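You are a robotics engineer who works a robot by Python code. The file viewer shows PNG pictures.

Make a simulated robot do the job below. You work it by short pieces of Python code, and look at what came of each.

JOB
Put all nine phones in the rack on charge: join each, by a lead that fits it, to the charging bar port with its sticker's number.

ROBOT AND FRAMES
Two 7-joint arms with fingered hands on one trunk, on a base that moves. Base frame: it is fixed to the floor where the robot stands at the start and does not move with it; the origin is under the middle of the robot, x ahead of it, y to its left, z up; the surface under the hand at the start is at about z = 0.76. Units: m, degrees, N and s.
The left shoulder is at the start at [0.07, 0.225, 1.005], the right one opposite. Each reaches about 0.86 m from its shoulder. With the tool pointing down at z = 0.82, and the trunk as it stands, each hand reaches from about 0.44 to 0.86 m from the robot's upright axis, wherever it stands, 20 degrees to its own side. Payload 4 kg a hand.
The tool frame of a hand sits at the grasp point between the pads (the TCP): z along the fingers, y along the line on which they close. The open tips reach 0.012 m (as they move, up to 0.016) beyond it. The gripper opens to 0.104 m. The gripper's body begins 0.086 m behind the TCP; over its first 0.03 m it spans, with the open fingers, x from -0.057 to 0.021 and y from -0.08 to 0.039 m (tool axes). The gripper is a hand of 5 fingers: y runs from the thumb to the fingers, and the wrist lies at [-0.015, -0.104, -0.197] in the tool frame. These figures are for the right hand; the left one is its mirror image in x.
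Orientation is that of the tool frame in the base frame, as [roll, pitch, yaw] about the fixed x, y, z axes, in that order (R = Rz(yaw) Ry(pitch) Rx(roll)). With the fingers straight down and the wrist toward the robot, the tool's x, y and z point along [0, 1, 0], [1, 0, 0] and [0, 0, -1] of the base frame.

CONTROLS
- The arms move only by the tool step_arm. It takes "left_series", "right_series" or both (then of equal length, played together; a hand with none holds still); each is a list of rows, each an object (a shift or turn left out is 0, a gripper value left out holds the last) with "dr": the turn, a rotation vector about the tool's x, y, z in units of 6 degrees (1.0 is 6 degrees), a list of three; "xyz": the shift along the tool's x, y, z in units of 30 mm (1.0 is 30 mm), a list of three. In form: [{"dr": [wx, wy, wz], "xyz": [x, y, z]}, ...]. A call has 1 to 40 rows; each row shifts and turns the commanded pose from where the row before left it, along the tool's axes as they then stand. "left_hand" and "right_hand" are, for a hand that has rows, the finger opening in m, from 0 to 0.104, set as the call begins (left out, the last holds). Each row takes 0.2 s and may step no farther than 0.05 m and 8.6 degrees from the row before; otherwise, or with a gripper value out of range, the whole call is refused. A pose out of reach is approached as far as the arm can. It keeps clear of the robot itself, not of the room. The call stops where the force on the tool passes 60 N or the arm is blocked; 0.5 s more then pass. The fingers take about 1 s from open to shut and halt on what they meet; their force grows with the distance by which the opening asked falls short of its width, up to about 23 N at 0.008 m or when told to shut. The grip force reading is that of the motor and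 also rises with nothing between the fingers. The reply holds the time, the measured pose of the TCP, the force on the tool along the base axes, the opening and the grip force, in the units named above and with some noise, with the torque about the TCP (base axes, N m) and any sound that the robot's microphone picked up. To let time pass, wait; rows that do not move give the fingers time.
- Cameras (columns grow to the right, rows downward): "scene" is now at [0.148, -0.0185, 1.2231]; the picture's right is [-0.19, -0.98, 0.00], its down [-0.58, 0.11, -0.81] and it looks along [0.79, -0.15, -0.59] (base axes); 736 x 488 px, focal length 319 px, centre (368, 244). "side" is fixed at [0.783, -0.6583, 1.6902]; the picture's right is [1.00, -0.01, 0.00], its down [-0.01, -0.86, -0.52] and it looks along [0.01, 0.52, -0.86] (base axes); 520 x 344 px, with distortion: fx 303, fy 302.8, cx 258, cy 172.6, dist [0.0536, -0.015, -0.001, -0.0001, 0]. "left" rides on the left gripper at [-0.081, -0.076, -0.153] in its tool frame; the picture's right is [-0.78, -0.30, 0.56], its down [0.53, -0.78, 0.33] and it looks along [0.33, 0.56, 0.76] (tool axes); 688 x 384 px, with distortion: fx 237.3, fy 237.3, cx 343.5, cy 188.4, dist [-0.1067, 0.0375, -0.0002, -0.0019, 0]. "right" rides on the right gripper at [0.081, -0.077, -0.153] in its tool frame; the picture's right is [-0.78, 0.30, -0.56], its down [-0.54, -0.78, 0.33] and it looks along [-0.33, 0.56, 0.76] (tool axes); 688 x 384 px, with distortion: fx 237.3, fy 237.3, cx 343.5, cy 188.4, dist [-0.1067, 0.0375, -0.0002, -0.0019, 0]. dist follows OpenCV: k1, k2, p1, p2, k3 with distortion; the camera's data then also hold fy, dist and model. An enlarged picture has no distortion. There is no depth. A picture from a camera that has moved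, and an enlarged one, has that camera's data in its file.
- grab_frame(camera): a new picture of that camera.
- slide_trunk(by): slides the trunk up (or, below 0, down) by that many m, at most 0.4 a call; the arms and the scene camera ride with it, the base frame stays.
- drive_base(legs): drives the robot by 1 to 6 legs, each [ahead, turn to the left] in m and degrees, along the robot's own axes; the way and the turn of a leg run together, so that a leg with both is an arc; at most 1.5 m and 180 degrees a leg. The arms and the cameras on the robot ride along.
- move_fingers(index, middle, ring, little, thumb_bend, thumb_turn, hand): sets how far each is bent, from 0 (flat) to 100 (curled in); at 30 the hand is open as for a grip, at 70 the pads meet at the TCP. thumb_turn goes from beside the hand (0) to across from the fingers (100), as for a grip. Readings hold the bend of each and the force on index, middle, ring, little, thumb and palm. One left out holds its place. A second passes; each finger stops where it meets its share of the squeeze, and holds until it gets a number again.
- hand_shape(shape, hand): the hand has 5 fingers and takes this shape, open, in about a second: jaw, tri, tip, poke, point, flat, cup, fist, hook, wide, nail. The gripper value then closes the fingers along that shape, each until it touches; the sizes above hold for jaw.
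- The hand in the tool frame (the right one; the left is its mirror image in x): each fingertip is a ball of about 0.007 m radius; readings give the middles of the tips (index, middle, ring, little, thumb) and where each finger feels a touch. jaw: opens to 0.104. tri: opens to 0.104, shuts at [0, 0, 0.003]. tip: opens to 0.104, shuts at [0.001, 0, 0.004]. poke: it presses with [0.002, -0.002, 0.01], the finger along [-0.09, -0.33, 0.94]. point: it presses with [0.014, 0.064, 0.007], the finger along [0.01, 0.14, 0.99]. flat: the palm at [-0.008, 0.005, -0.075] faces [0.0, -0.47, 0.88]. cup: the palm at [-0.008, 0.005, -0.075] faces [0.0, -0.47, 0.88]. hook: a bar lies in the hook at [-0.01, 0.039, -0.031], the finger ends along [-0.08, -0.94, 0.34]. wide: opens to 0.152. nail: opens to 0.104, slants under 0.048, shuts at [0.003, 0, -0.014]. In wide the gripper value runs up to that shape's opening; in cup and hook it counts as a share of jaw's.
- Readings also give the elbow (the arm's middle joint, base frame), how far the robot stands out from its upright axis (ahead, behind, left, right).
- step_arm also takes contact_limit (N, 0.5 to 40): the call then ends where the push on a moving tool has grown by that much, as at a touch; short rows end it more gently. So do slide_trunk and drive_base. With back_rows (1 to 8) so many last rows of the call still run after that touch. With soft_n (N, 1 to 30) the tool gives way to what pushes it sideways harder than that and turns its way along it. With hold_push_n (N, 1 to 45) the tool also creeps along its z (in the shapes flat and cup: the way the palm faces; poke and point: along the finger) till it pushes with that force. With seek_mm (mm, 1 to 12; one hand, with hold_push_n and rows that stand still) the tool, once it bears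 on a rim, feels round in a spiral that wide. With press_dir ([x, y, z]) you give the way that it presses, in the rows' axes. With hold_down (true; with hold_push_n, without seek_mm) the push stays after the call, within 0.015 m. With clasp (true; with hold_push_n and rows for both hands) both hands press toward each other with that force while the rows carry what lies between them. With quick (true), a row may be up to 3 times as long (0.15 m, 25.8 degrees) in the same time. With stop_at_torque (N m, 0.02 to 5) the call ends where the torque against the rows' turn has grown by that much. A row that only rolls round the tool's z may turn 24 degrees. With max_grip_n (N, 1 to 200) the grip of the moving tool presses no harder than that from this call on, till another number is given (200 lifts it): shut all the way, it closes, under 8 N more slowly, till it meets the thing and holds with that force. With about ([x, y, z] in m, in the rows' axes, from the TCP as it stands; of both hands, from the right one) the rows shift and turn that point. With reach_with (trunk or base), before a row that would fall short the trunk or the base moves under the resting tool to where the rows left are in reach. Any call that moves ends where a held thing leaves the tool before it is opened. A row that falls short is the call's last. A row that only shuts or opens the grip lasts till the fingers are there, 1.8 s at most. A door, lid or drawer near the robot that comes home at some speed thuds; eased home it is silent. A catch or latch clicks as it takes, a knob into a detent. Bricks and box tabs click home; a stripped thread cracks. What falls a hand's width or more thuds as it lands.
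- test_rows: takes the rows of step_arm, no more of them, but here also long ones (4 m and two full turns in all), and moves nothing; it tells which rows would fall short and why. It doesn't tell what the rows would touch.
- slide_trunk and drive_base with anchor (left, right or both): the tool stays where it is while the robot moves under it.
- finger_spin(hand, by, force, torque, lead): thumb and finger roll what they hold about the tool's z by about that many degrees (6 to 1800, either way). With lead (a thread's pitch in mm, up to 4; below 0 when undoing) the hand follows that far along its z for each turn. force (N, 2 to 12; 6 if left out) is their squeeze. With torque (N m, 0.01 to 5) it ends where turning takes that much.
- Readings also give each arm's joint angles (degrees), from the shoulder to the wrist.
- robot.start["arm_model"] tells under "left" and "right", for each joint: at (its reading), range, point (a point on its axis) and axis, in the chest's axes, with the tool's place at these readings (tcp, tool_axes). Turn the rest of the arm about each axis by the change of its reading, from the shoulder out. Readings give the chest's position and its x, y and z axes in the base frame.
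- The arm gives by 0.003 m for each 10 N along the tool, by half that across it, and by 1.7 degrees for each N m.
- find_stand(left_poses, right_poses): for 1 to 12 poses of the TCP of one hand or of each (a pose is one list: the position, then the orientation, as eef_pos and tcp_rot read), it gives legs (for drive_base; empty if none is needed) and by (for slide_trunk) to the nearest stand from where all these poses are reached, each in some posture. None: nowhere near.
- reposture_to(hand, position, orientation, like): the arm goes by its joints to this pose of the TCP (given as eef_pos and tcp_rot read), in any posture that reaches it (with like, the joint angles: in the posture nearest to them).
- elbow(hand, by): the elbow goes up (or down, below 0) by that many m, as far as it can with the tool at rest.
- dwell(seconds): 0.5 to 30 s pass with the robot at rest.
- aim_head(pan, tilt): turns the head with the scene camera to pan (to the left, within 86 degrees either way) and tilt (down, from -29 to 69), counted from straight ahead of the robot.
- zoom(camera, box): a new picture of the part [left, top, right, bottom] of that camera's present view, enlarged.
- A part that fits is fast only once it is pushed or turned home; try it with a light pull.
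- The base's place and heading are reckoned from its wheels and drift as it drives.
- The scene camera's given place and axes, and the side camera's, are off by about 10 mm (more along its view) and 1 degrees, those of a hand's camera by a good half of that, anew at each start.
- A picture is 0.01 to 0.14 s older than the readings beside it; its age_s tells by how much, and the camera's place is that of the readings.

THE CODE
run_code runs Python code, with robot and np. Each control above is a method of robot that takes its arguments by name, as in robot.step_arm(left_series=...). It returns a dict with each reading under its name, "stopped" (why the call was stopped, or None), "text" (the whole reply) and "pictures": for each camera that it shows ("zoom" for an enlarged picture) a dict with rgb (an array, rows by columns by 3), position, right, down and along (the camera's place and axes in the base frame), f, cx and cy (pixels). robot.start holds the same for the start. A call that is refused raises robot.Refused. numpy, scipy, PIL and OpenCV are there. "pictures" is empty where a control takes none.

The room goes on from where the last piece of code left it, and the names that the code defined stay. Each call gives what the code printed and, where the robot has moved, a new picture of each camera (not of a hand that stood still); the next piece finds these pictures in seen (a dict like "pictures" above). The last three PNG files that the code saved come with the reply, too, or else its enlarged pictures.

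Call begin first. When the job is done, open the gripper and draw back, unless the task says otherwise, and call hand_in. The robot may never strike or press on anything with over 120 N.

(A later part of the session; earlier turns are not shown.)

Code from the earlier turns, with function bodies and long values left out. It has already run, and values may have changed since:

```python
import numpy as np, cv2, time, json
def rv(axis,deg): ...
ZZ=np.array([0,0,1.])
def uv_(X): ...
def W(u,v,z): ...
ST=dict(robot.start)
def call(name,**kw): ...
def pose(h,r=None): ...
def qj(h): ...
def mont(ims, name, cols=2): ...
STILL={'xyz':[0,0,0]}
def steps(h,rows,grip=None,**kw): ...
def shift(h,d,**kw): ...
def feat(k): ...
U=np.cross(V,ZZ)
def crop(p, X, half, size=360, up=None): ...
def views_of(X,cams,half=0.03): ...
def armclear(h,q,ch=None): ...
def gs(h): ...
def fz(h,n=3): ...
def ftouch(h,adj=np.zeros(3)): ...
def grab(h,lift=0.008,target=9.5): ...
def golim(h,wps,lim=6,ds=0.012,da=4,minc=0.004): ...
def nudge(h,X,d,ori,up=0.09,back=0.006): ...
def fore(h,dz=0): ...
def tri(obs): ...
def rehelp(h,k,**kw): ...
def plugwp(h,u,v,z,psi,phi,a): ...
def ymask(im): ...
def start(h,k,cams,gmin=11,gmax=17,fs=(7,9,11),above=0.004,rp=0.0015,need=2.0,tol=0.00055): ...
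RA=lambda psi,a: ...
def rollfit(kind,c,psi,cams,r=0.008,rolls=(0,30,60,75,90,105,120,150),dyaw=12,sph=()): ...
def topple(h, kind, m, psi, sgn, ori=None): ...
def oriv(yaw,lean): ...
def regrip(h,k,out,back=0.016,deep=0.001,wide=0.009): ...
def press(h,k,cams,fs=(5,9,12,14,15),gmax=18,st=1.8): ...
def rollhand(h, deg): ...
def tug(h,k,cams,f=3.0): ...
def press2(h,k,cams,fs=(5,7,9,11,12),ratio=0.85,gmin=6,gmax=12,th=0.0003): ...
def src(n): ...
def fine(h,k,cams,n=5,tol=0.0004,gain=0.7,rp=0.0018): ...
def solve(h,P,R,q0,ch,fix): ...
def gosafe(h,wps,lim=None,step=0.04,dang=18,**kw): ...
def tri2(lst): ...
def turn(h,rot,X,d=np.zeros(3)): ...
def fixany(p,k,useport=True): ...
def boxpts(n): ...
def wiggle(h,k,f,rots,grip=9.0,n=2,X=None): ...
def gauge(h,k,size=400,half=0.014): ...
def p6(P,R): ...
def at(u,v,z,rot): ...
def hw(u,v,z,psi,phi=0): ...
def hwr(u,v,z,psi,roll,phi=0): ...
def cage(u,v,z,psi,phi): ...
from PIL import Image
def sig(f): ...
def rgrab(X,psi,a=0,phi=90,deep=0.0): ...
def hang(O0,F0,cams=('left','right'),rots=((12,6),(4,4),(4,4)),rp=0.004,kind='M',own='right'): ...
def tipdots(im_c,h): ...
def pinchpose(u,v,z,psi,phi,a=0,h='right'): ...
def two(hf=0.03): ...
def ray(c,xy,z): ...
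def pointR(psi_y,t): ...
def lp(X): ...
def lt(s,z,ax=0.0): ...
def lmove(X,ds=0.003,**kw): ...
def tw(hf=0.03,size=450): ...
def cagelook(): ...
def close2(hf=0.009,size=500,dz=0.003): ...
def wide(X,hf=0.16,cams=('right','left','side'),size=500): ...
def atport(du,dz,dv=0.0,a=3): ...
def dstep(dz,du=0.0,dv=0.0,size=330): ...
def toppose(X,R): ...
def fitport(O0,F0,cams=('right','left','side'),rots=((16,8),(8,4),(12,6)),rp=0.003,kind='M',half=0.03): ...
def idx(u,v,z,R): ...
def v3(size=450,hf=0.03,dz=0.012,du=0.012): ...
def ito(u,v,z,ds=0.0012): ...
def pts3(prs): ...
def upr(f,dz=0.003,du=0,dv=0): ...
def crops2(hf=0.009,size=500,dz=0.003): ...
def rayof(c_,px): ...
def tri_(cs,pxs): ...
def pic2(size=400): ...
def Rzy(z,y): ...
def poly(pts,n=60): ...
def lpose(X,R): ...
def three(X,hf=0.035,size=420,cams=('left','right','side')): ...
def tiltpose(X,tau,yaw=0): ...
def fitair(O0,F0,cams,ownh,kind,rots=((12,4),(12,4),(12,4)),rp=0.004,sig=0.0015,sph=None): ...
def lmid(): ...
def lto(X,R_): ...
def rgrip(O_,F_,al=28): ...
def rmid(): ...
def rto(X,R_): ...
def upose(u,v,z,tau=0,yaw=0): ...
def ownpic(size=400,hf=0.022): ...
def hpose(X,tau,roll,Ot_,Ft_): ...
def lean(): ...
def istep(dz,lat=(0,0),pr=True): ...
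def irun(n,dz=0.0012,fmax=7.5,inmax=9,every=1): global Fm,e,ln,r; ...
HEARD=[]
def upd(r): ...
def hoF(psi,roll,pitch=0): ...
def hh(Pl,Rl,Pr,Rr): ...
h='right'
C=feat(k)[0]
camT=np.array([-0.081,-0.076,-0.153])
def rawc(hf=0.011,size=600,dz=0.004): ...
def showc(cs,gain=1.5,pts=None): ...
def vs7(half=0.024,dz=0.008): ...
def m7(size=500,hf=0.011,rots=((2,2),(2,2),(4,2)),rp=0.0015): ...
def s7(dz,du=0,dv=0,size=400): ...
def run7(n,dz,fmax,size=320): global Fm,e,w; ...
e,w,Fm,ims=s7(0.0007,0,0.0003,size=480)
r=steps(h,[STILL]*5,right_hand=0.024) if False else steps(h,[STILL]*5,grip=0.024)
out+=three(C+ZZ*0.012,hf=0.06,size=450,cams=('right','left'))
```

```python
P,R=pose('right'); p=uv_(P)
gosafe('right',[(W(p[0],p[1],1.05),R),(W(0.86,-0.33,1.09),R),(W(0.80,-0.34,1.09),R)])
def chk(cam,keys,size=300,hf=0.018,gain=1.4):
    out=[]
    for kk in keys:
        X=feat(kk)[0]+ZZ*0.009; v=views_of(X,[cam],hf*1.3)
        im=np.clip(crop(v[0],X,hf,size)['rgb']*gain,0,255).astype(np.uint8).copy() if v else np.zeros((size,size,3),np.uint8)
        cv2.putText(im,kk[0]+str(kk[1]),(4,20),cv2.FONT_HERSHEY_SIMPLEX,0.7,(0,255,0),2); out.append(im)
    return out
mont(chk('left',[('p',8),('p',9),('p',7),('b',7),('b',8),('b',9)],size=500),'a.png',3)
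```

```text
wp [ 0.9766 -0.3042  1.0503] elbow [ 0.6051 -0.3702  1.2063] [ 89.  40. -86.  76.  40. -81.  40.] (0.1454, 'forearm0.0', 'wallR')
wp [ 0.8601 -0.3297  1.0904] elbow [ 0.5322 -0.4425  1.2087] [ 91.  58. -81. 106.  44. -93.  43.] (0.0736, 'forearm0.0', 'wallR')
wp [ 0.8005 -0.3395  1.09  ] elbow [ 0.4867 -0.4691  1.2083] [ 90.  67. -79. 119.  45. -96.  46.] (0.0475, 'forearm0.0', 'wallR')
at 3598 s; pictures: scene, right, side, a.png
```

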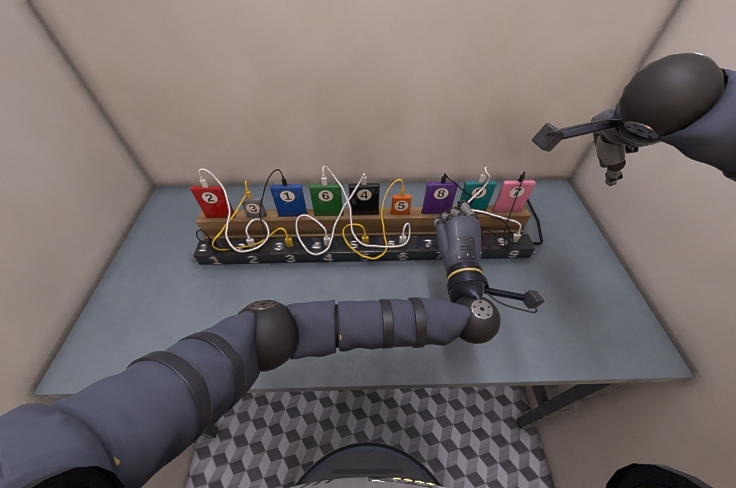

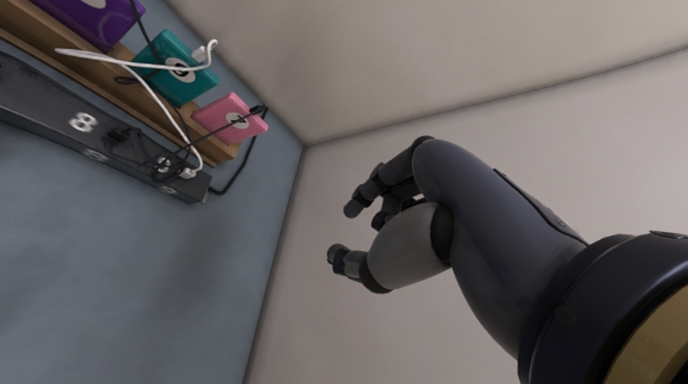

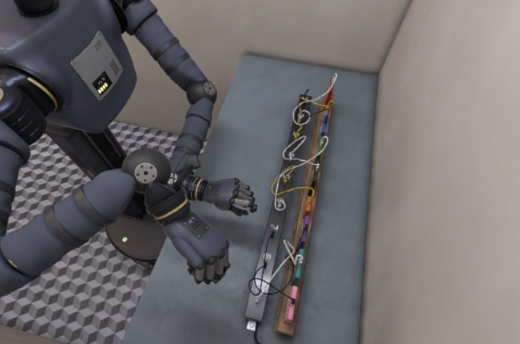

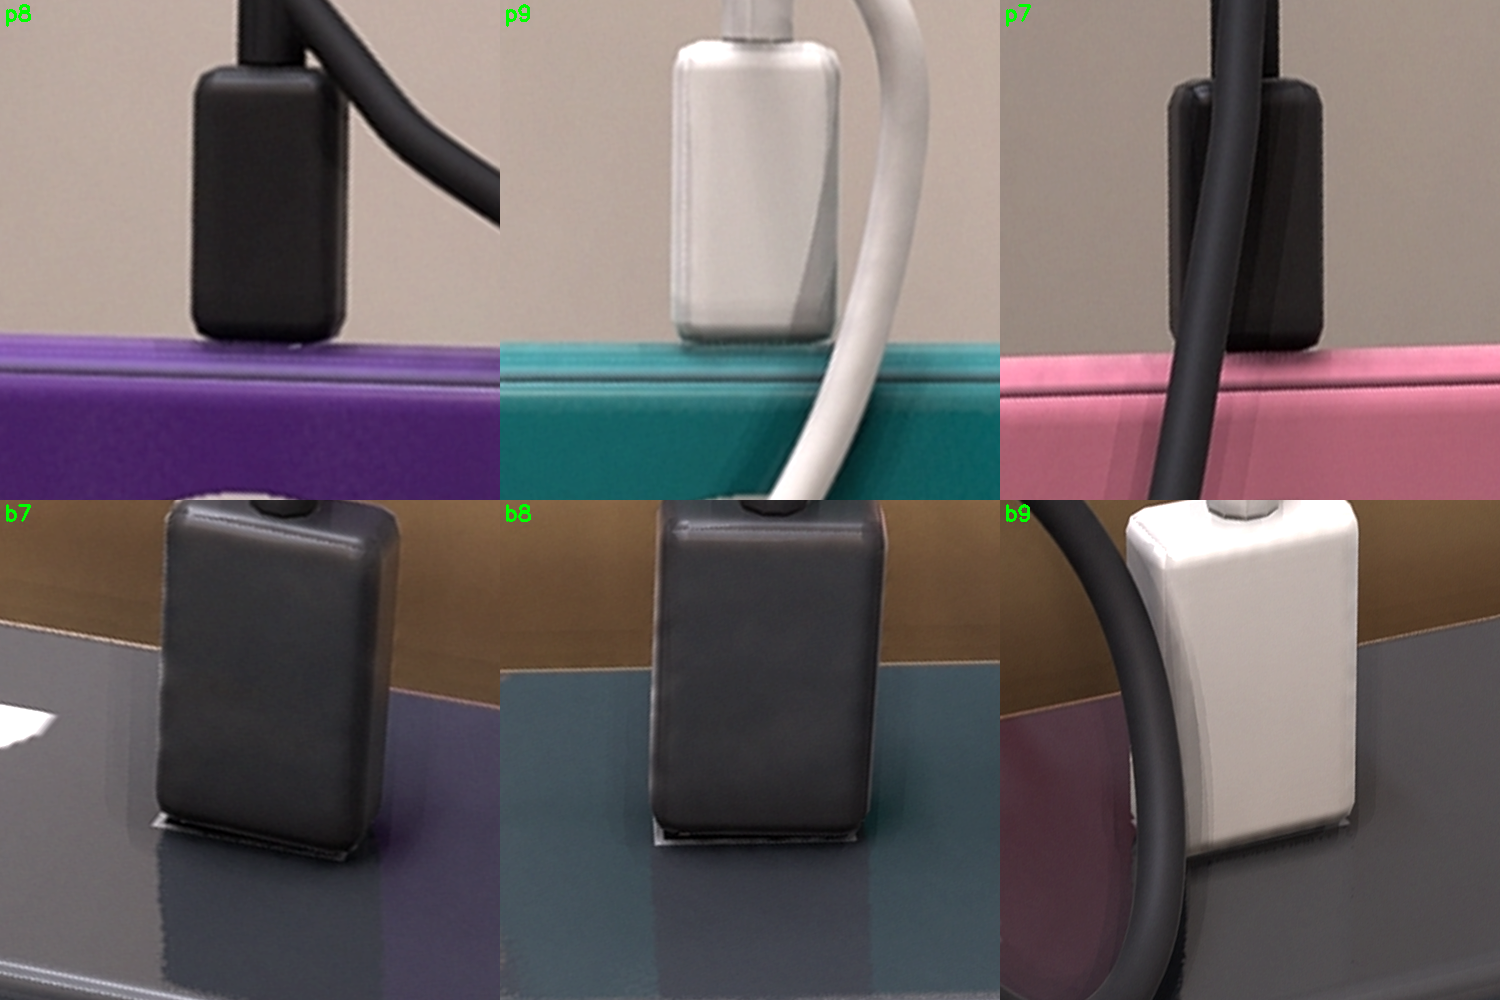

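```python
def camto(cu,cv_,cz,pit=55,yw=0):
    Rl=rv(ZZ,yw)@Rzy(U*np.sin(np.radians(pit))-ZZ*np.cos(np.radians(pit)),ZZ+U); return W(cu,cv_,cz)-Rl@camT,Rl
gosafe('left',[camto(0.625,-0.17,0.96),camto(0.625,0.06,0.955)])
A=chk('left',[('p',6),('p',4),('p',5)],size=400)
wA=three(W(0.93,0.048,0.87),hf=0.16,size=900,cams=('left',))
gosafe('left',[camto(0.625,0.30,0.955,yw=10)])
B=chk('left',[('p',2),('p',3),('p',1)],size=400)
wB=three(W(0.93,0.324,0.87),hf=0.16,size=900,cams=('left',))
mont(B+A,'a.png',3); mont(wB+wA,'b.png',2)
```

```text
wp [ 0.7929 -0.0891  0.9353] elbow [0.5754 0.2336 0.9659] [ 43.  -3. -90.  90. -49. -93.  88.] (0.1434, 'forearm0.0', 'table')
wp [0.7954 0.1407 0.9306] elbow [0.5452 0.4621 1.0074] [ 44.  38. -92. 120. -49. -87.  97.] (0.1527, 'forearm0.0', 'wallL')
  elbow [0.4106 0.5988 1.1376] -> [0.3625 0.5871 1.0894]
wp [0.7763 0.4073 0.9311] elbow [0.3625 0.5871 1.0894] [ -4.  72. -40. 123. -58. -63. 118.] (0.0281, 'forearm0.0', 'wallL')
at 3613 s; pictures: scene, left, side, a.png, b.png
```

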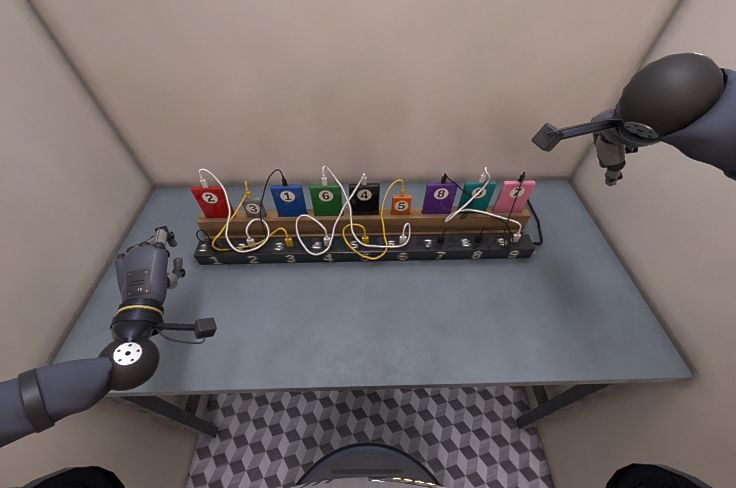

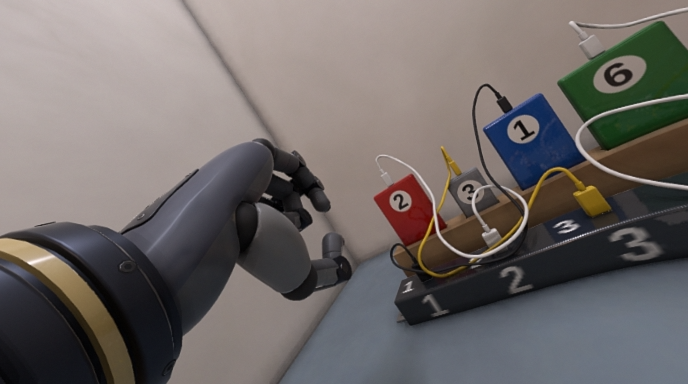

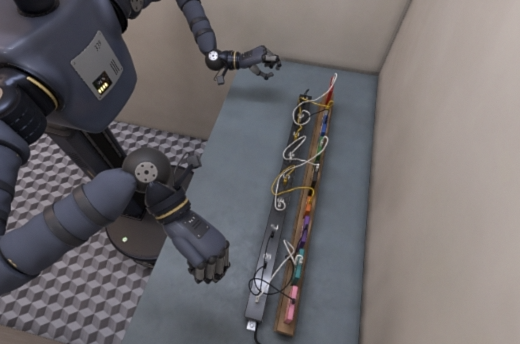

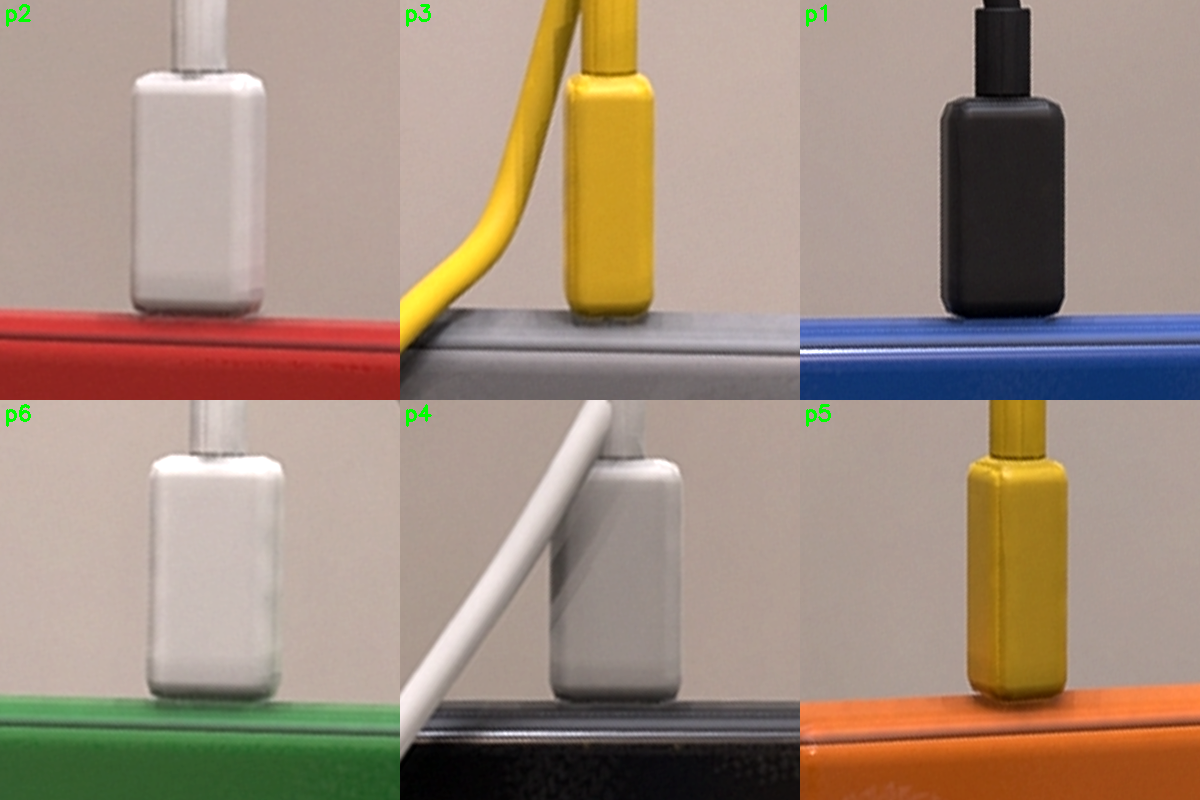

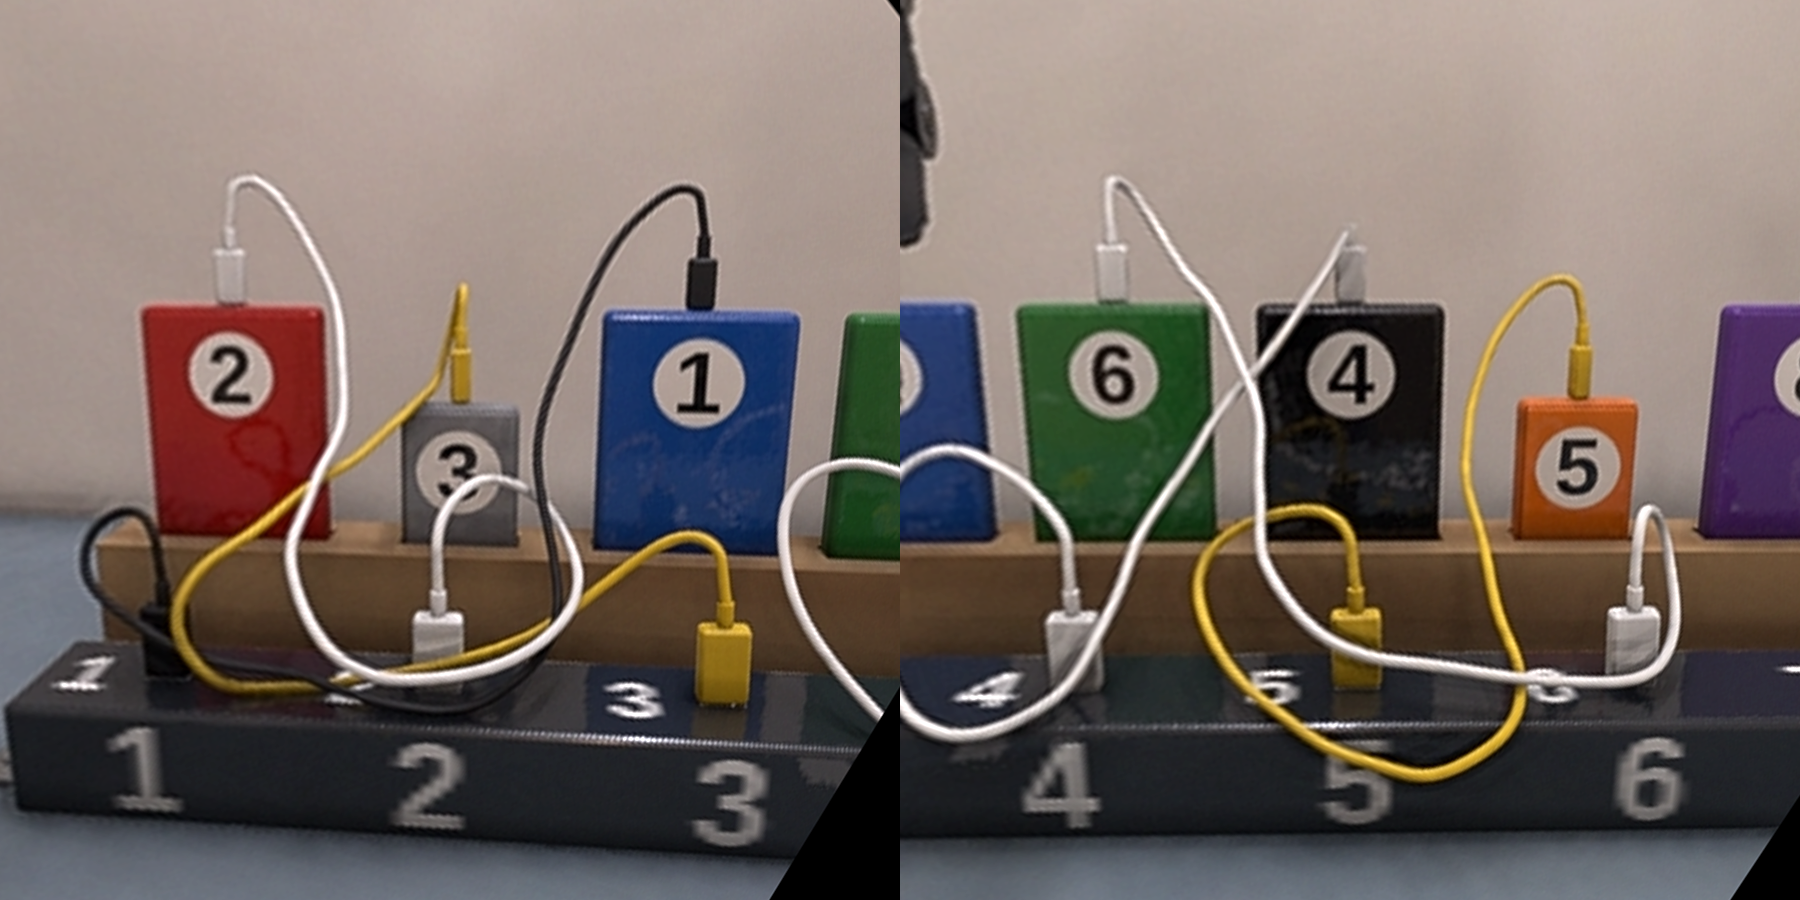

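```python
gosafe('left',[camto(0.625,0.27,0.91,yw=10)])
print(armclear('left',qj('left')))
gosafe('left',[camto(0.625,0.27,0.862,yw=10)],minc=0.03)
print(armclear('left',qj('left')))
B=chk('left',[('b',1),('b',2),('b',3)],size=400,hf=0.02,gain=1.7)
gosafe('left',[camto(0.625,0.05,0.862)],minc=0.03)
A=chk('left',[('b',4),('b',5),('b',6)],size=400,hf=0.02,gain=1.7)
gosafe('left',[camto(0.625,-0.17,0.862)],minc=0.03)
D_=chk('left',[('b',7),('b',8),('b',9)],size=400,hf=0.02,gain=1.7)
wC=three(W(0.93,-0.228,0.865),hf=0.15,size=1000,cams=('left',))
mont(B+A+D_,'a.png',3); mont(wC,'b.png',1)
```

```text
wp [0.7772 0.3784 0.8847] elbow [0.3612 0.5613 1.0328] [ -3.  61. -44. 117. -65. -62. 115.] (0.0546, 'forearm0.0', 'wallL')
((0.0546, 'forearm0.0', 'wallL'), array([0.7756, 0.3791, 0.8851]))
wp [0.7773 0.3785 0.8351] elbow [0.3582 0.5445 1.0105] [ -4.  56. -46. 108. -72. -60. 121.] (0.0631, 'thenar', 'table')
((0.0631, 'thenar', 'table'), array([0.7756, 0.377 , 0.8368]))
wp [0.7944 0.1294 0.8354] elbow [0.4075 0.4056 0.9077] [  8.  26. -58. 103. -74. -59.  96.] (0.064, 'forearm1.0', 'table')
wp [ 0.7948 -0.087   0.8361] elbow [0.4746 0.2175 0.9055] [ 21.  -7. -74.  73. -75. -73.  95.] (0.0605, 'forearm1.0', 'table')
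at 3627 s; pictures: scene, left, side, a.png, b.png
```

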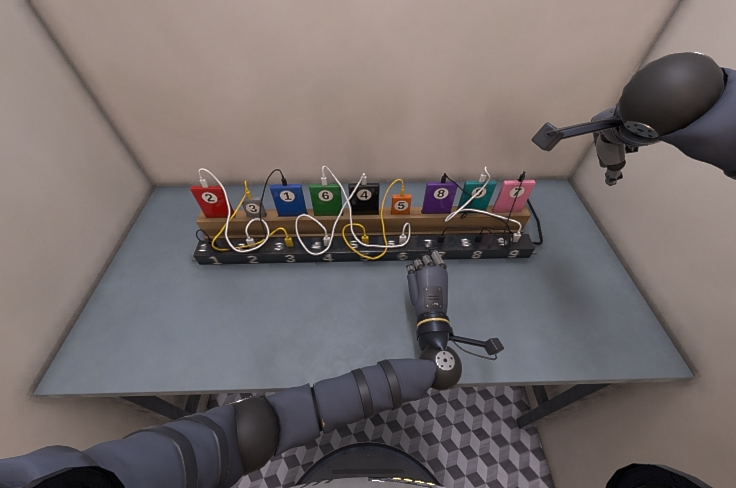

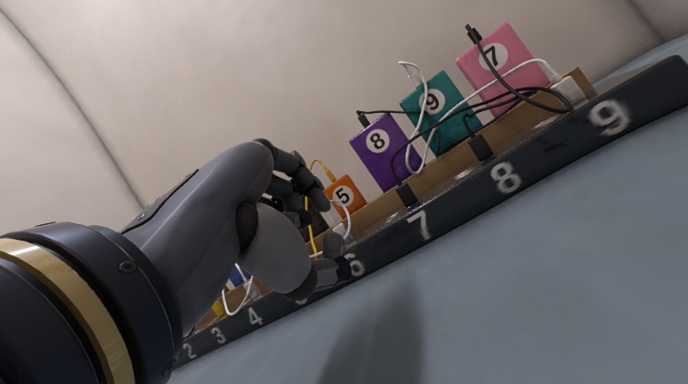

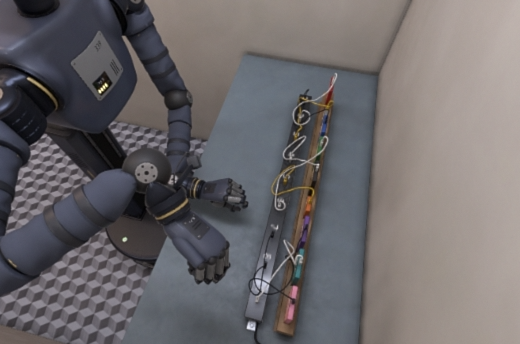

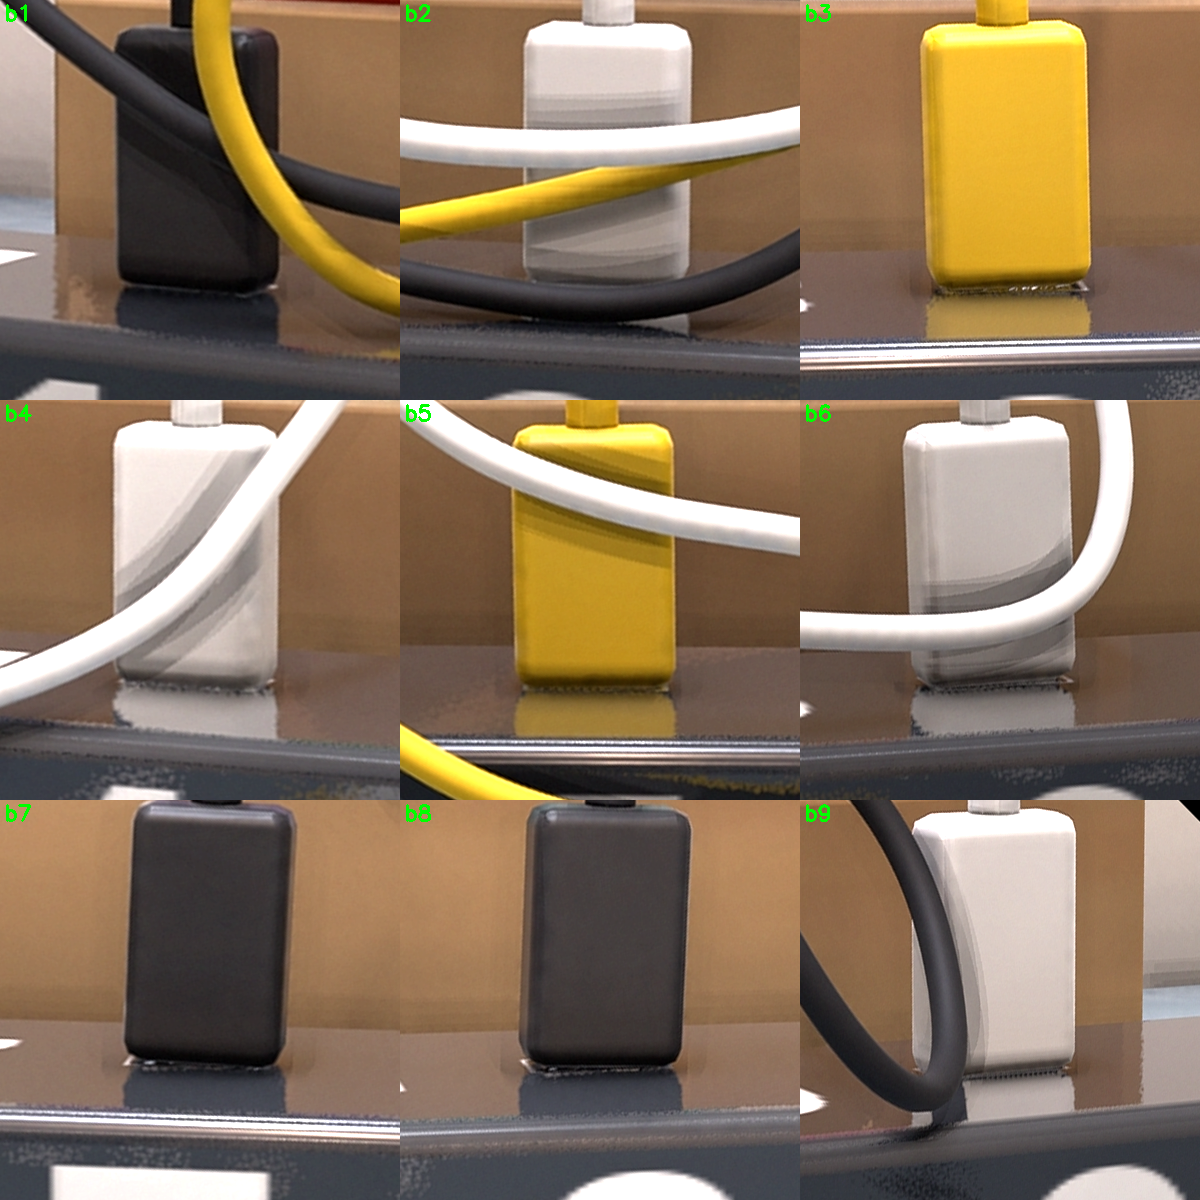

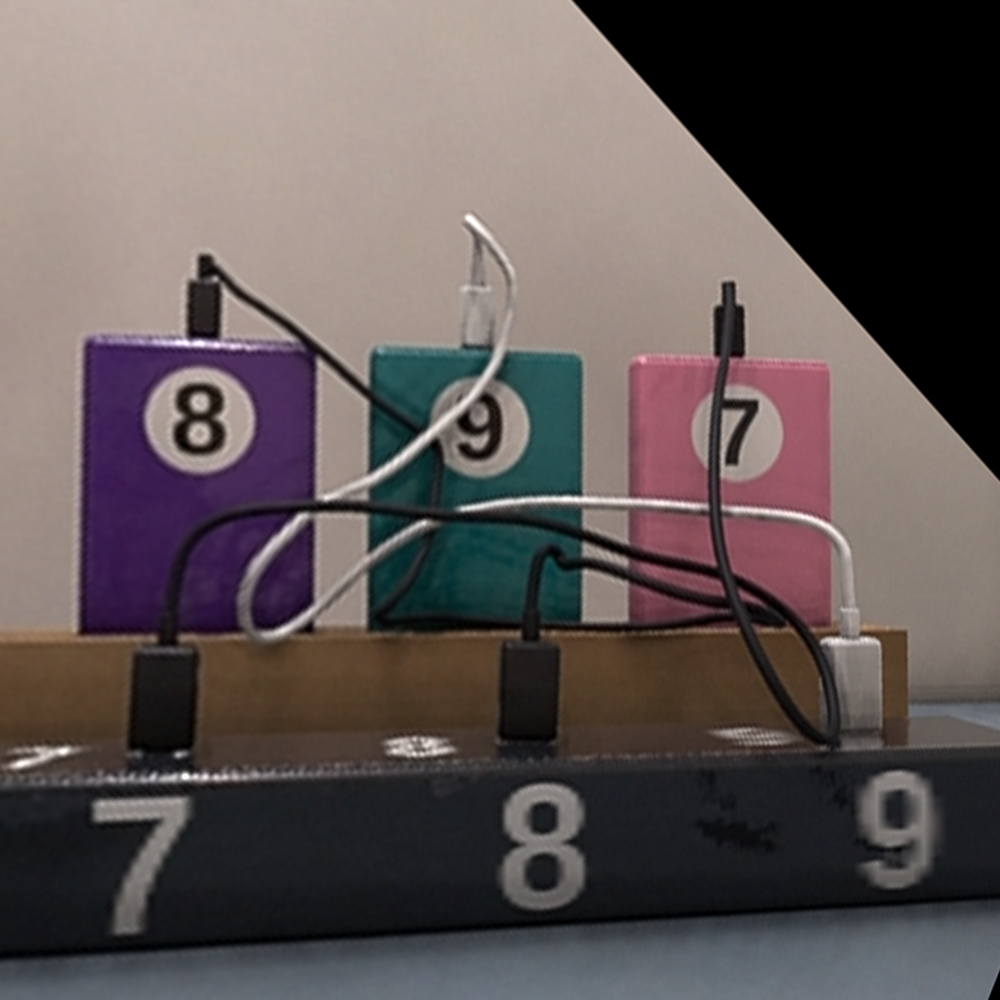

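```python
gosafe('left',[camto(0.61,-0.12,0.96),camto(0.60,0.14,1.0)])
steps('left',[STILL]*5,grip=0.08); steps('right',[STILL]*5,grip=0.08)
P,R=pose('right'); gosafe('right',[(W(0.76,-0.30,1.08),R)])
r=call('dwell',seconds=5)
print(uv_(pose('left')[0]),uv_(pose('right')[0]),ST['left_finger_gap'],ST['right_finger_gap'],ST['left_finger forces'],ST['right_finger forces'],HEARD)
z1=robot.zoom(camera='scene',box=[180,150,370,280])['pictures']['zoom']['rgb']; z2=robot.zoom(camera='scene',box=[365,150,555,280])['pictures']['zoom']['rgb']
Image.fromarray(np.hstack([z1,z2])).save('a.png') if 'Image' in globals() else cv2.imwrite('a.png',np.hstack([z1,z2])[:,:,::-1])
```

```text
wp [ 0.7787 -0.0402  0.9339] elbow [0.5028 0.2766 0.9114] [ 27.   4. -76. 101. -62. -81.  78.] (0.1101, 'forearm0.0', 'table')
wp [0.7692 0.22   0.9737] elbow [0.4372 0.5278 1.0087] [ 21.  52. -64. 134. -52. -72.  89.] (0.0893, 'forearm0.0', 'wallL')
wp [ 0.7583 -0.2983  1.0807] elbow [ 0.4964 -0.4681  1.2094] [  90.   65.  -80.  129.   46. -104.   55.] (0.0503, 'forearm0.0', 'wallR')
[0.7692 0.2198 0.9736] [ 0.7593 -0.299   1.0818] 0.0771 0.0785 [0.1, 0.0, 0.1, 0.0, 0.1, 0.0] [0.0, 0.1, 0.1, 0.1, 0.1, 0.0] [(3576.5, 'snap')]
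at 3646 s; pictures: scene, right, left, side, a.png
```

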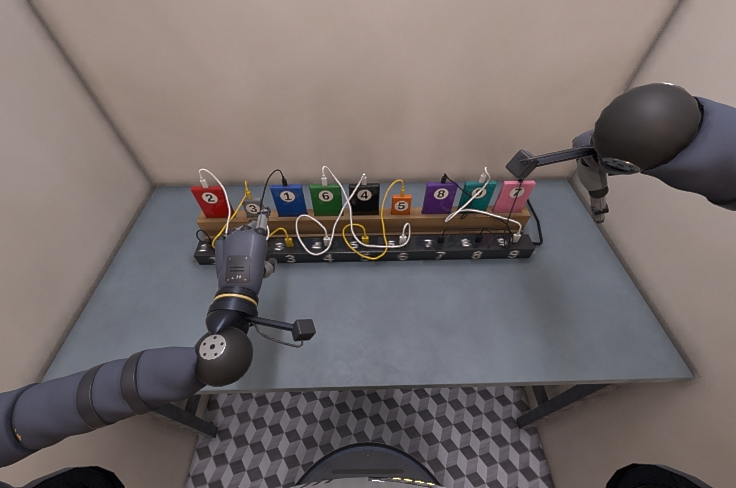

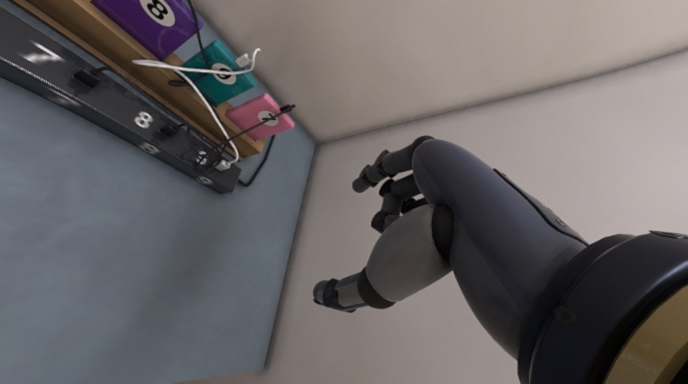

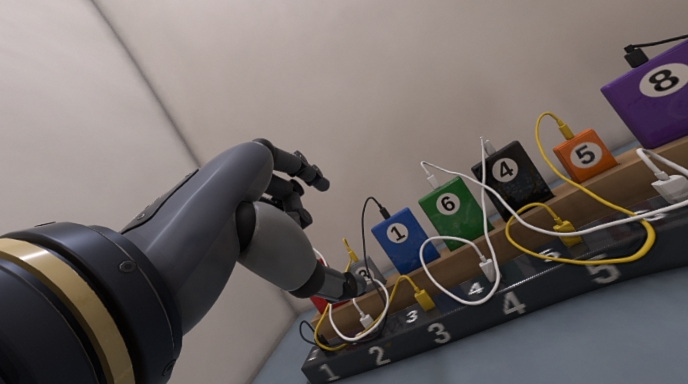

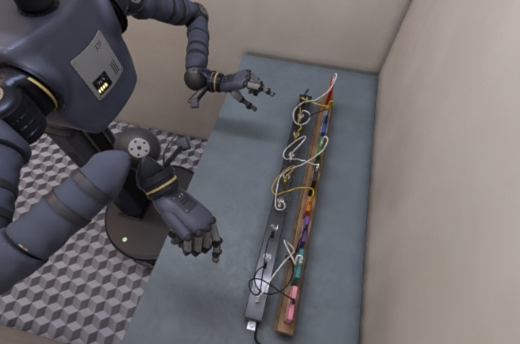

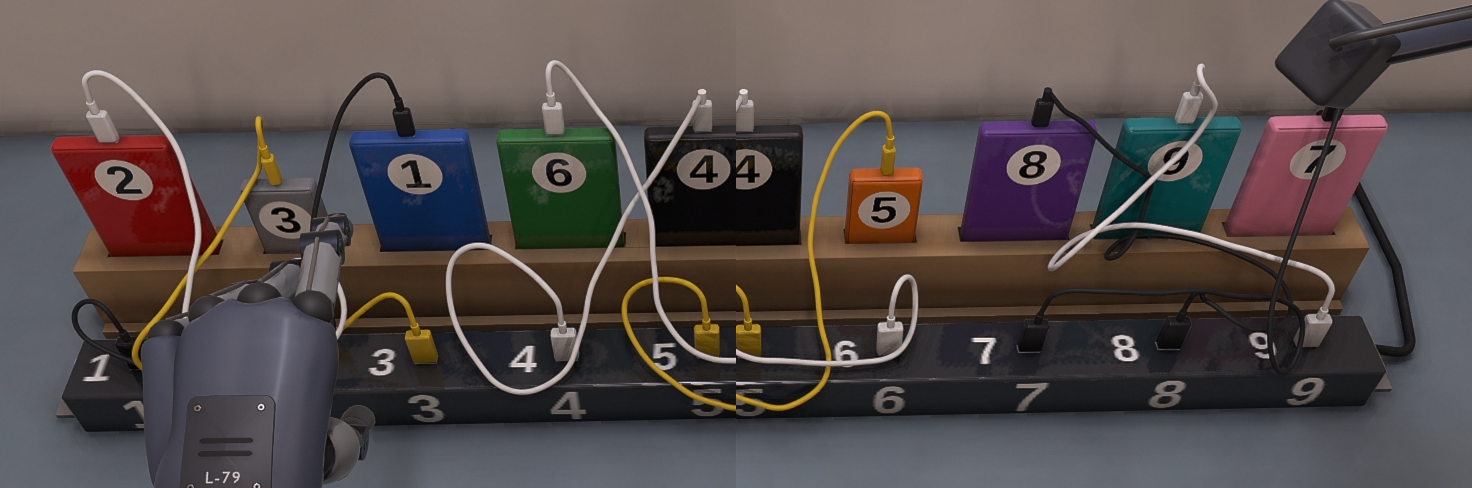

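Request:
hand_in()

```text
Handed in.
```

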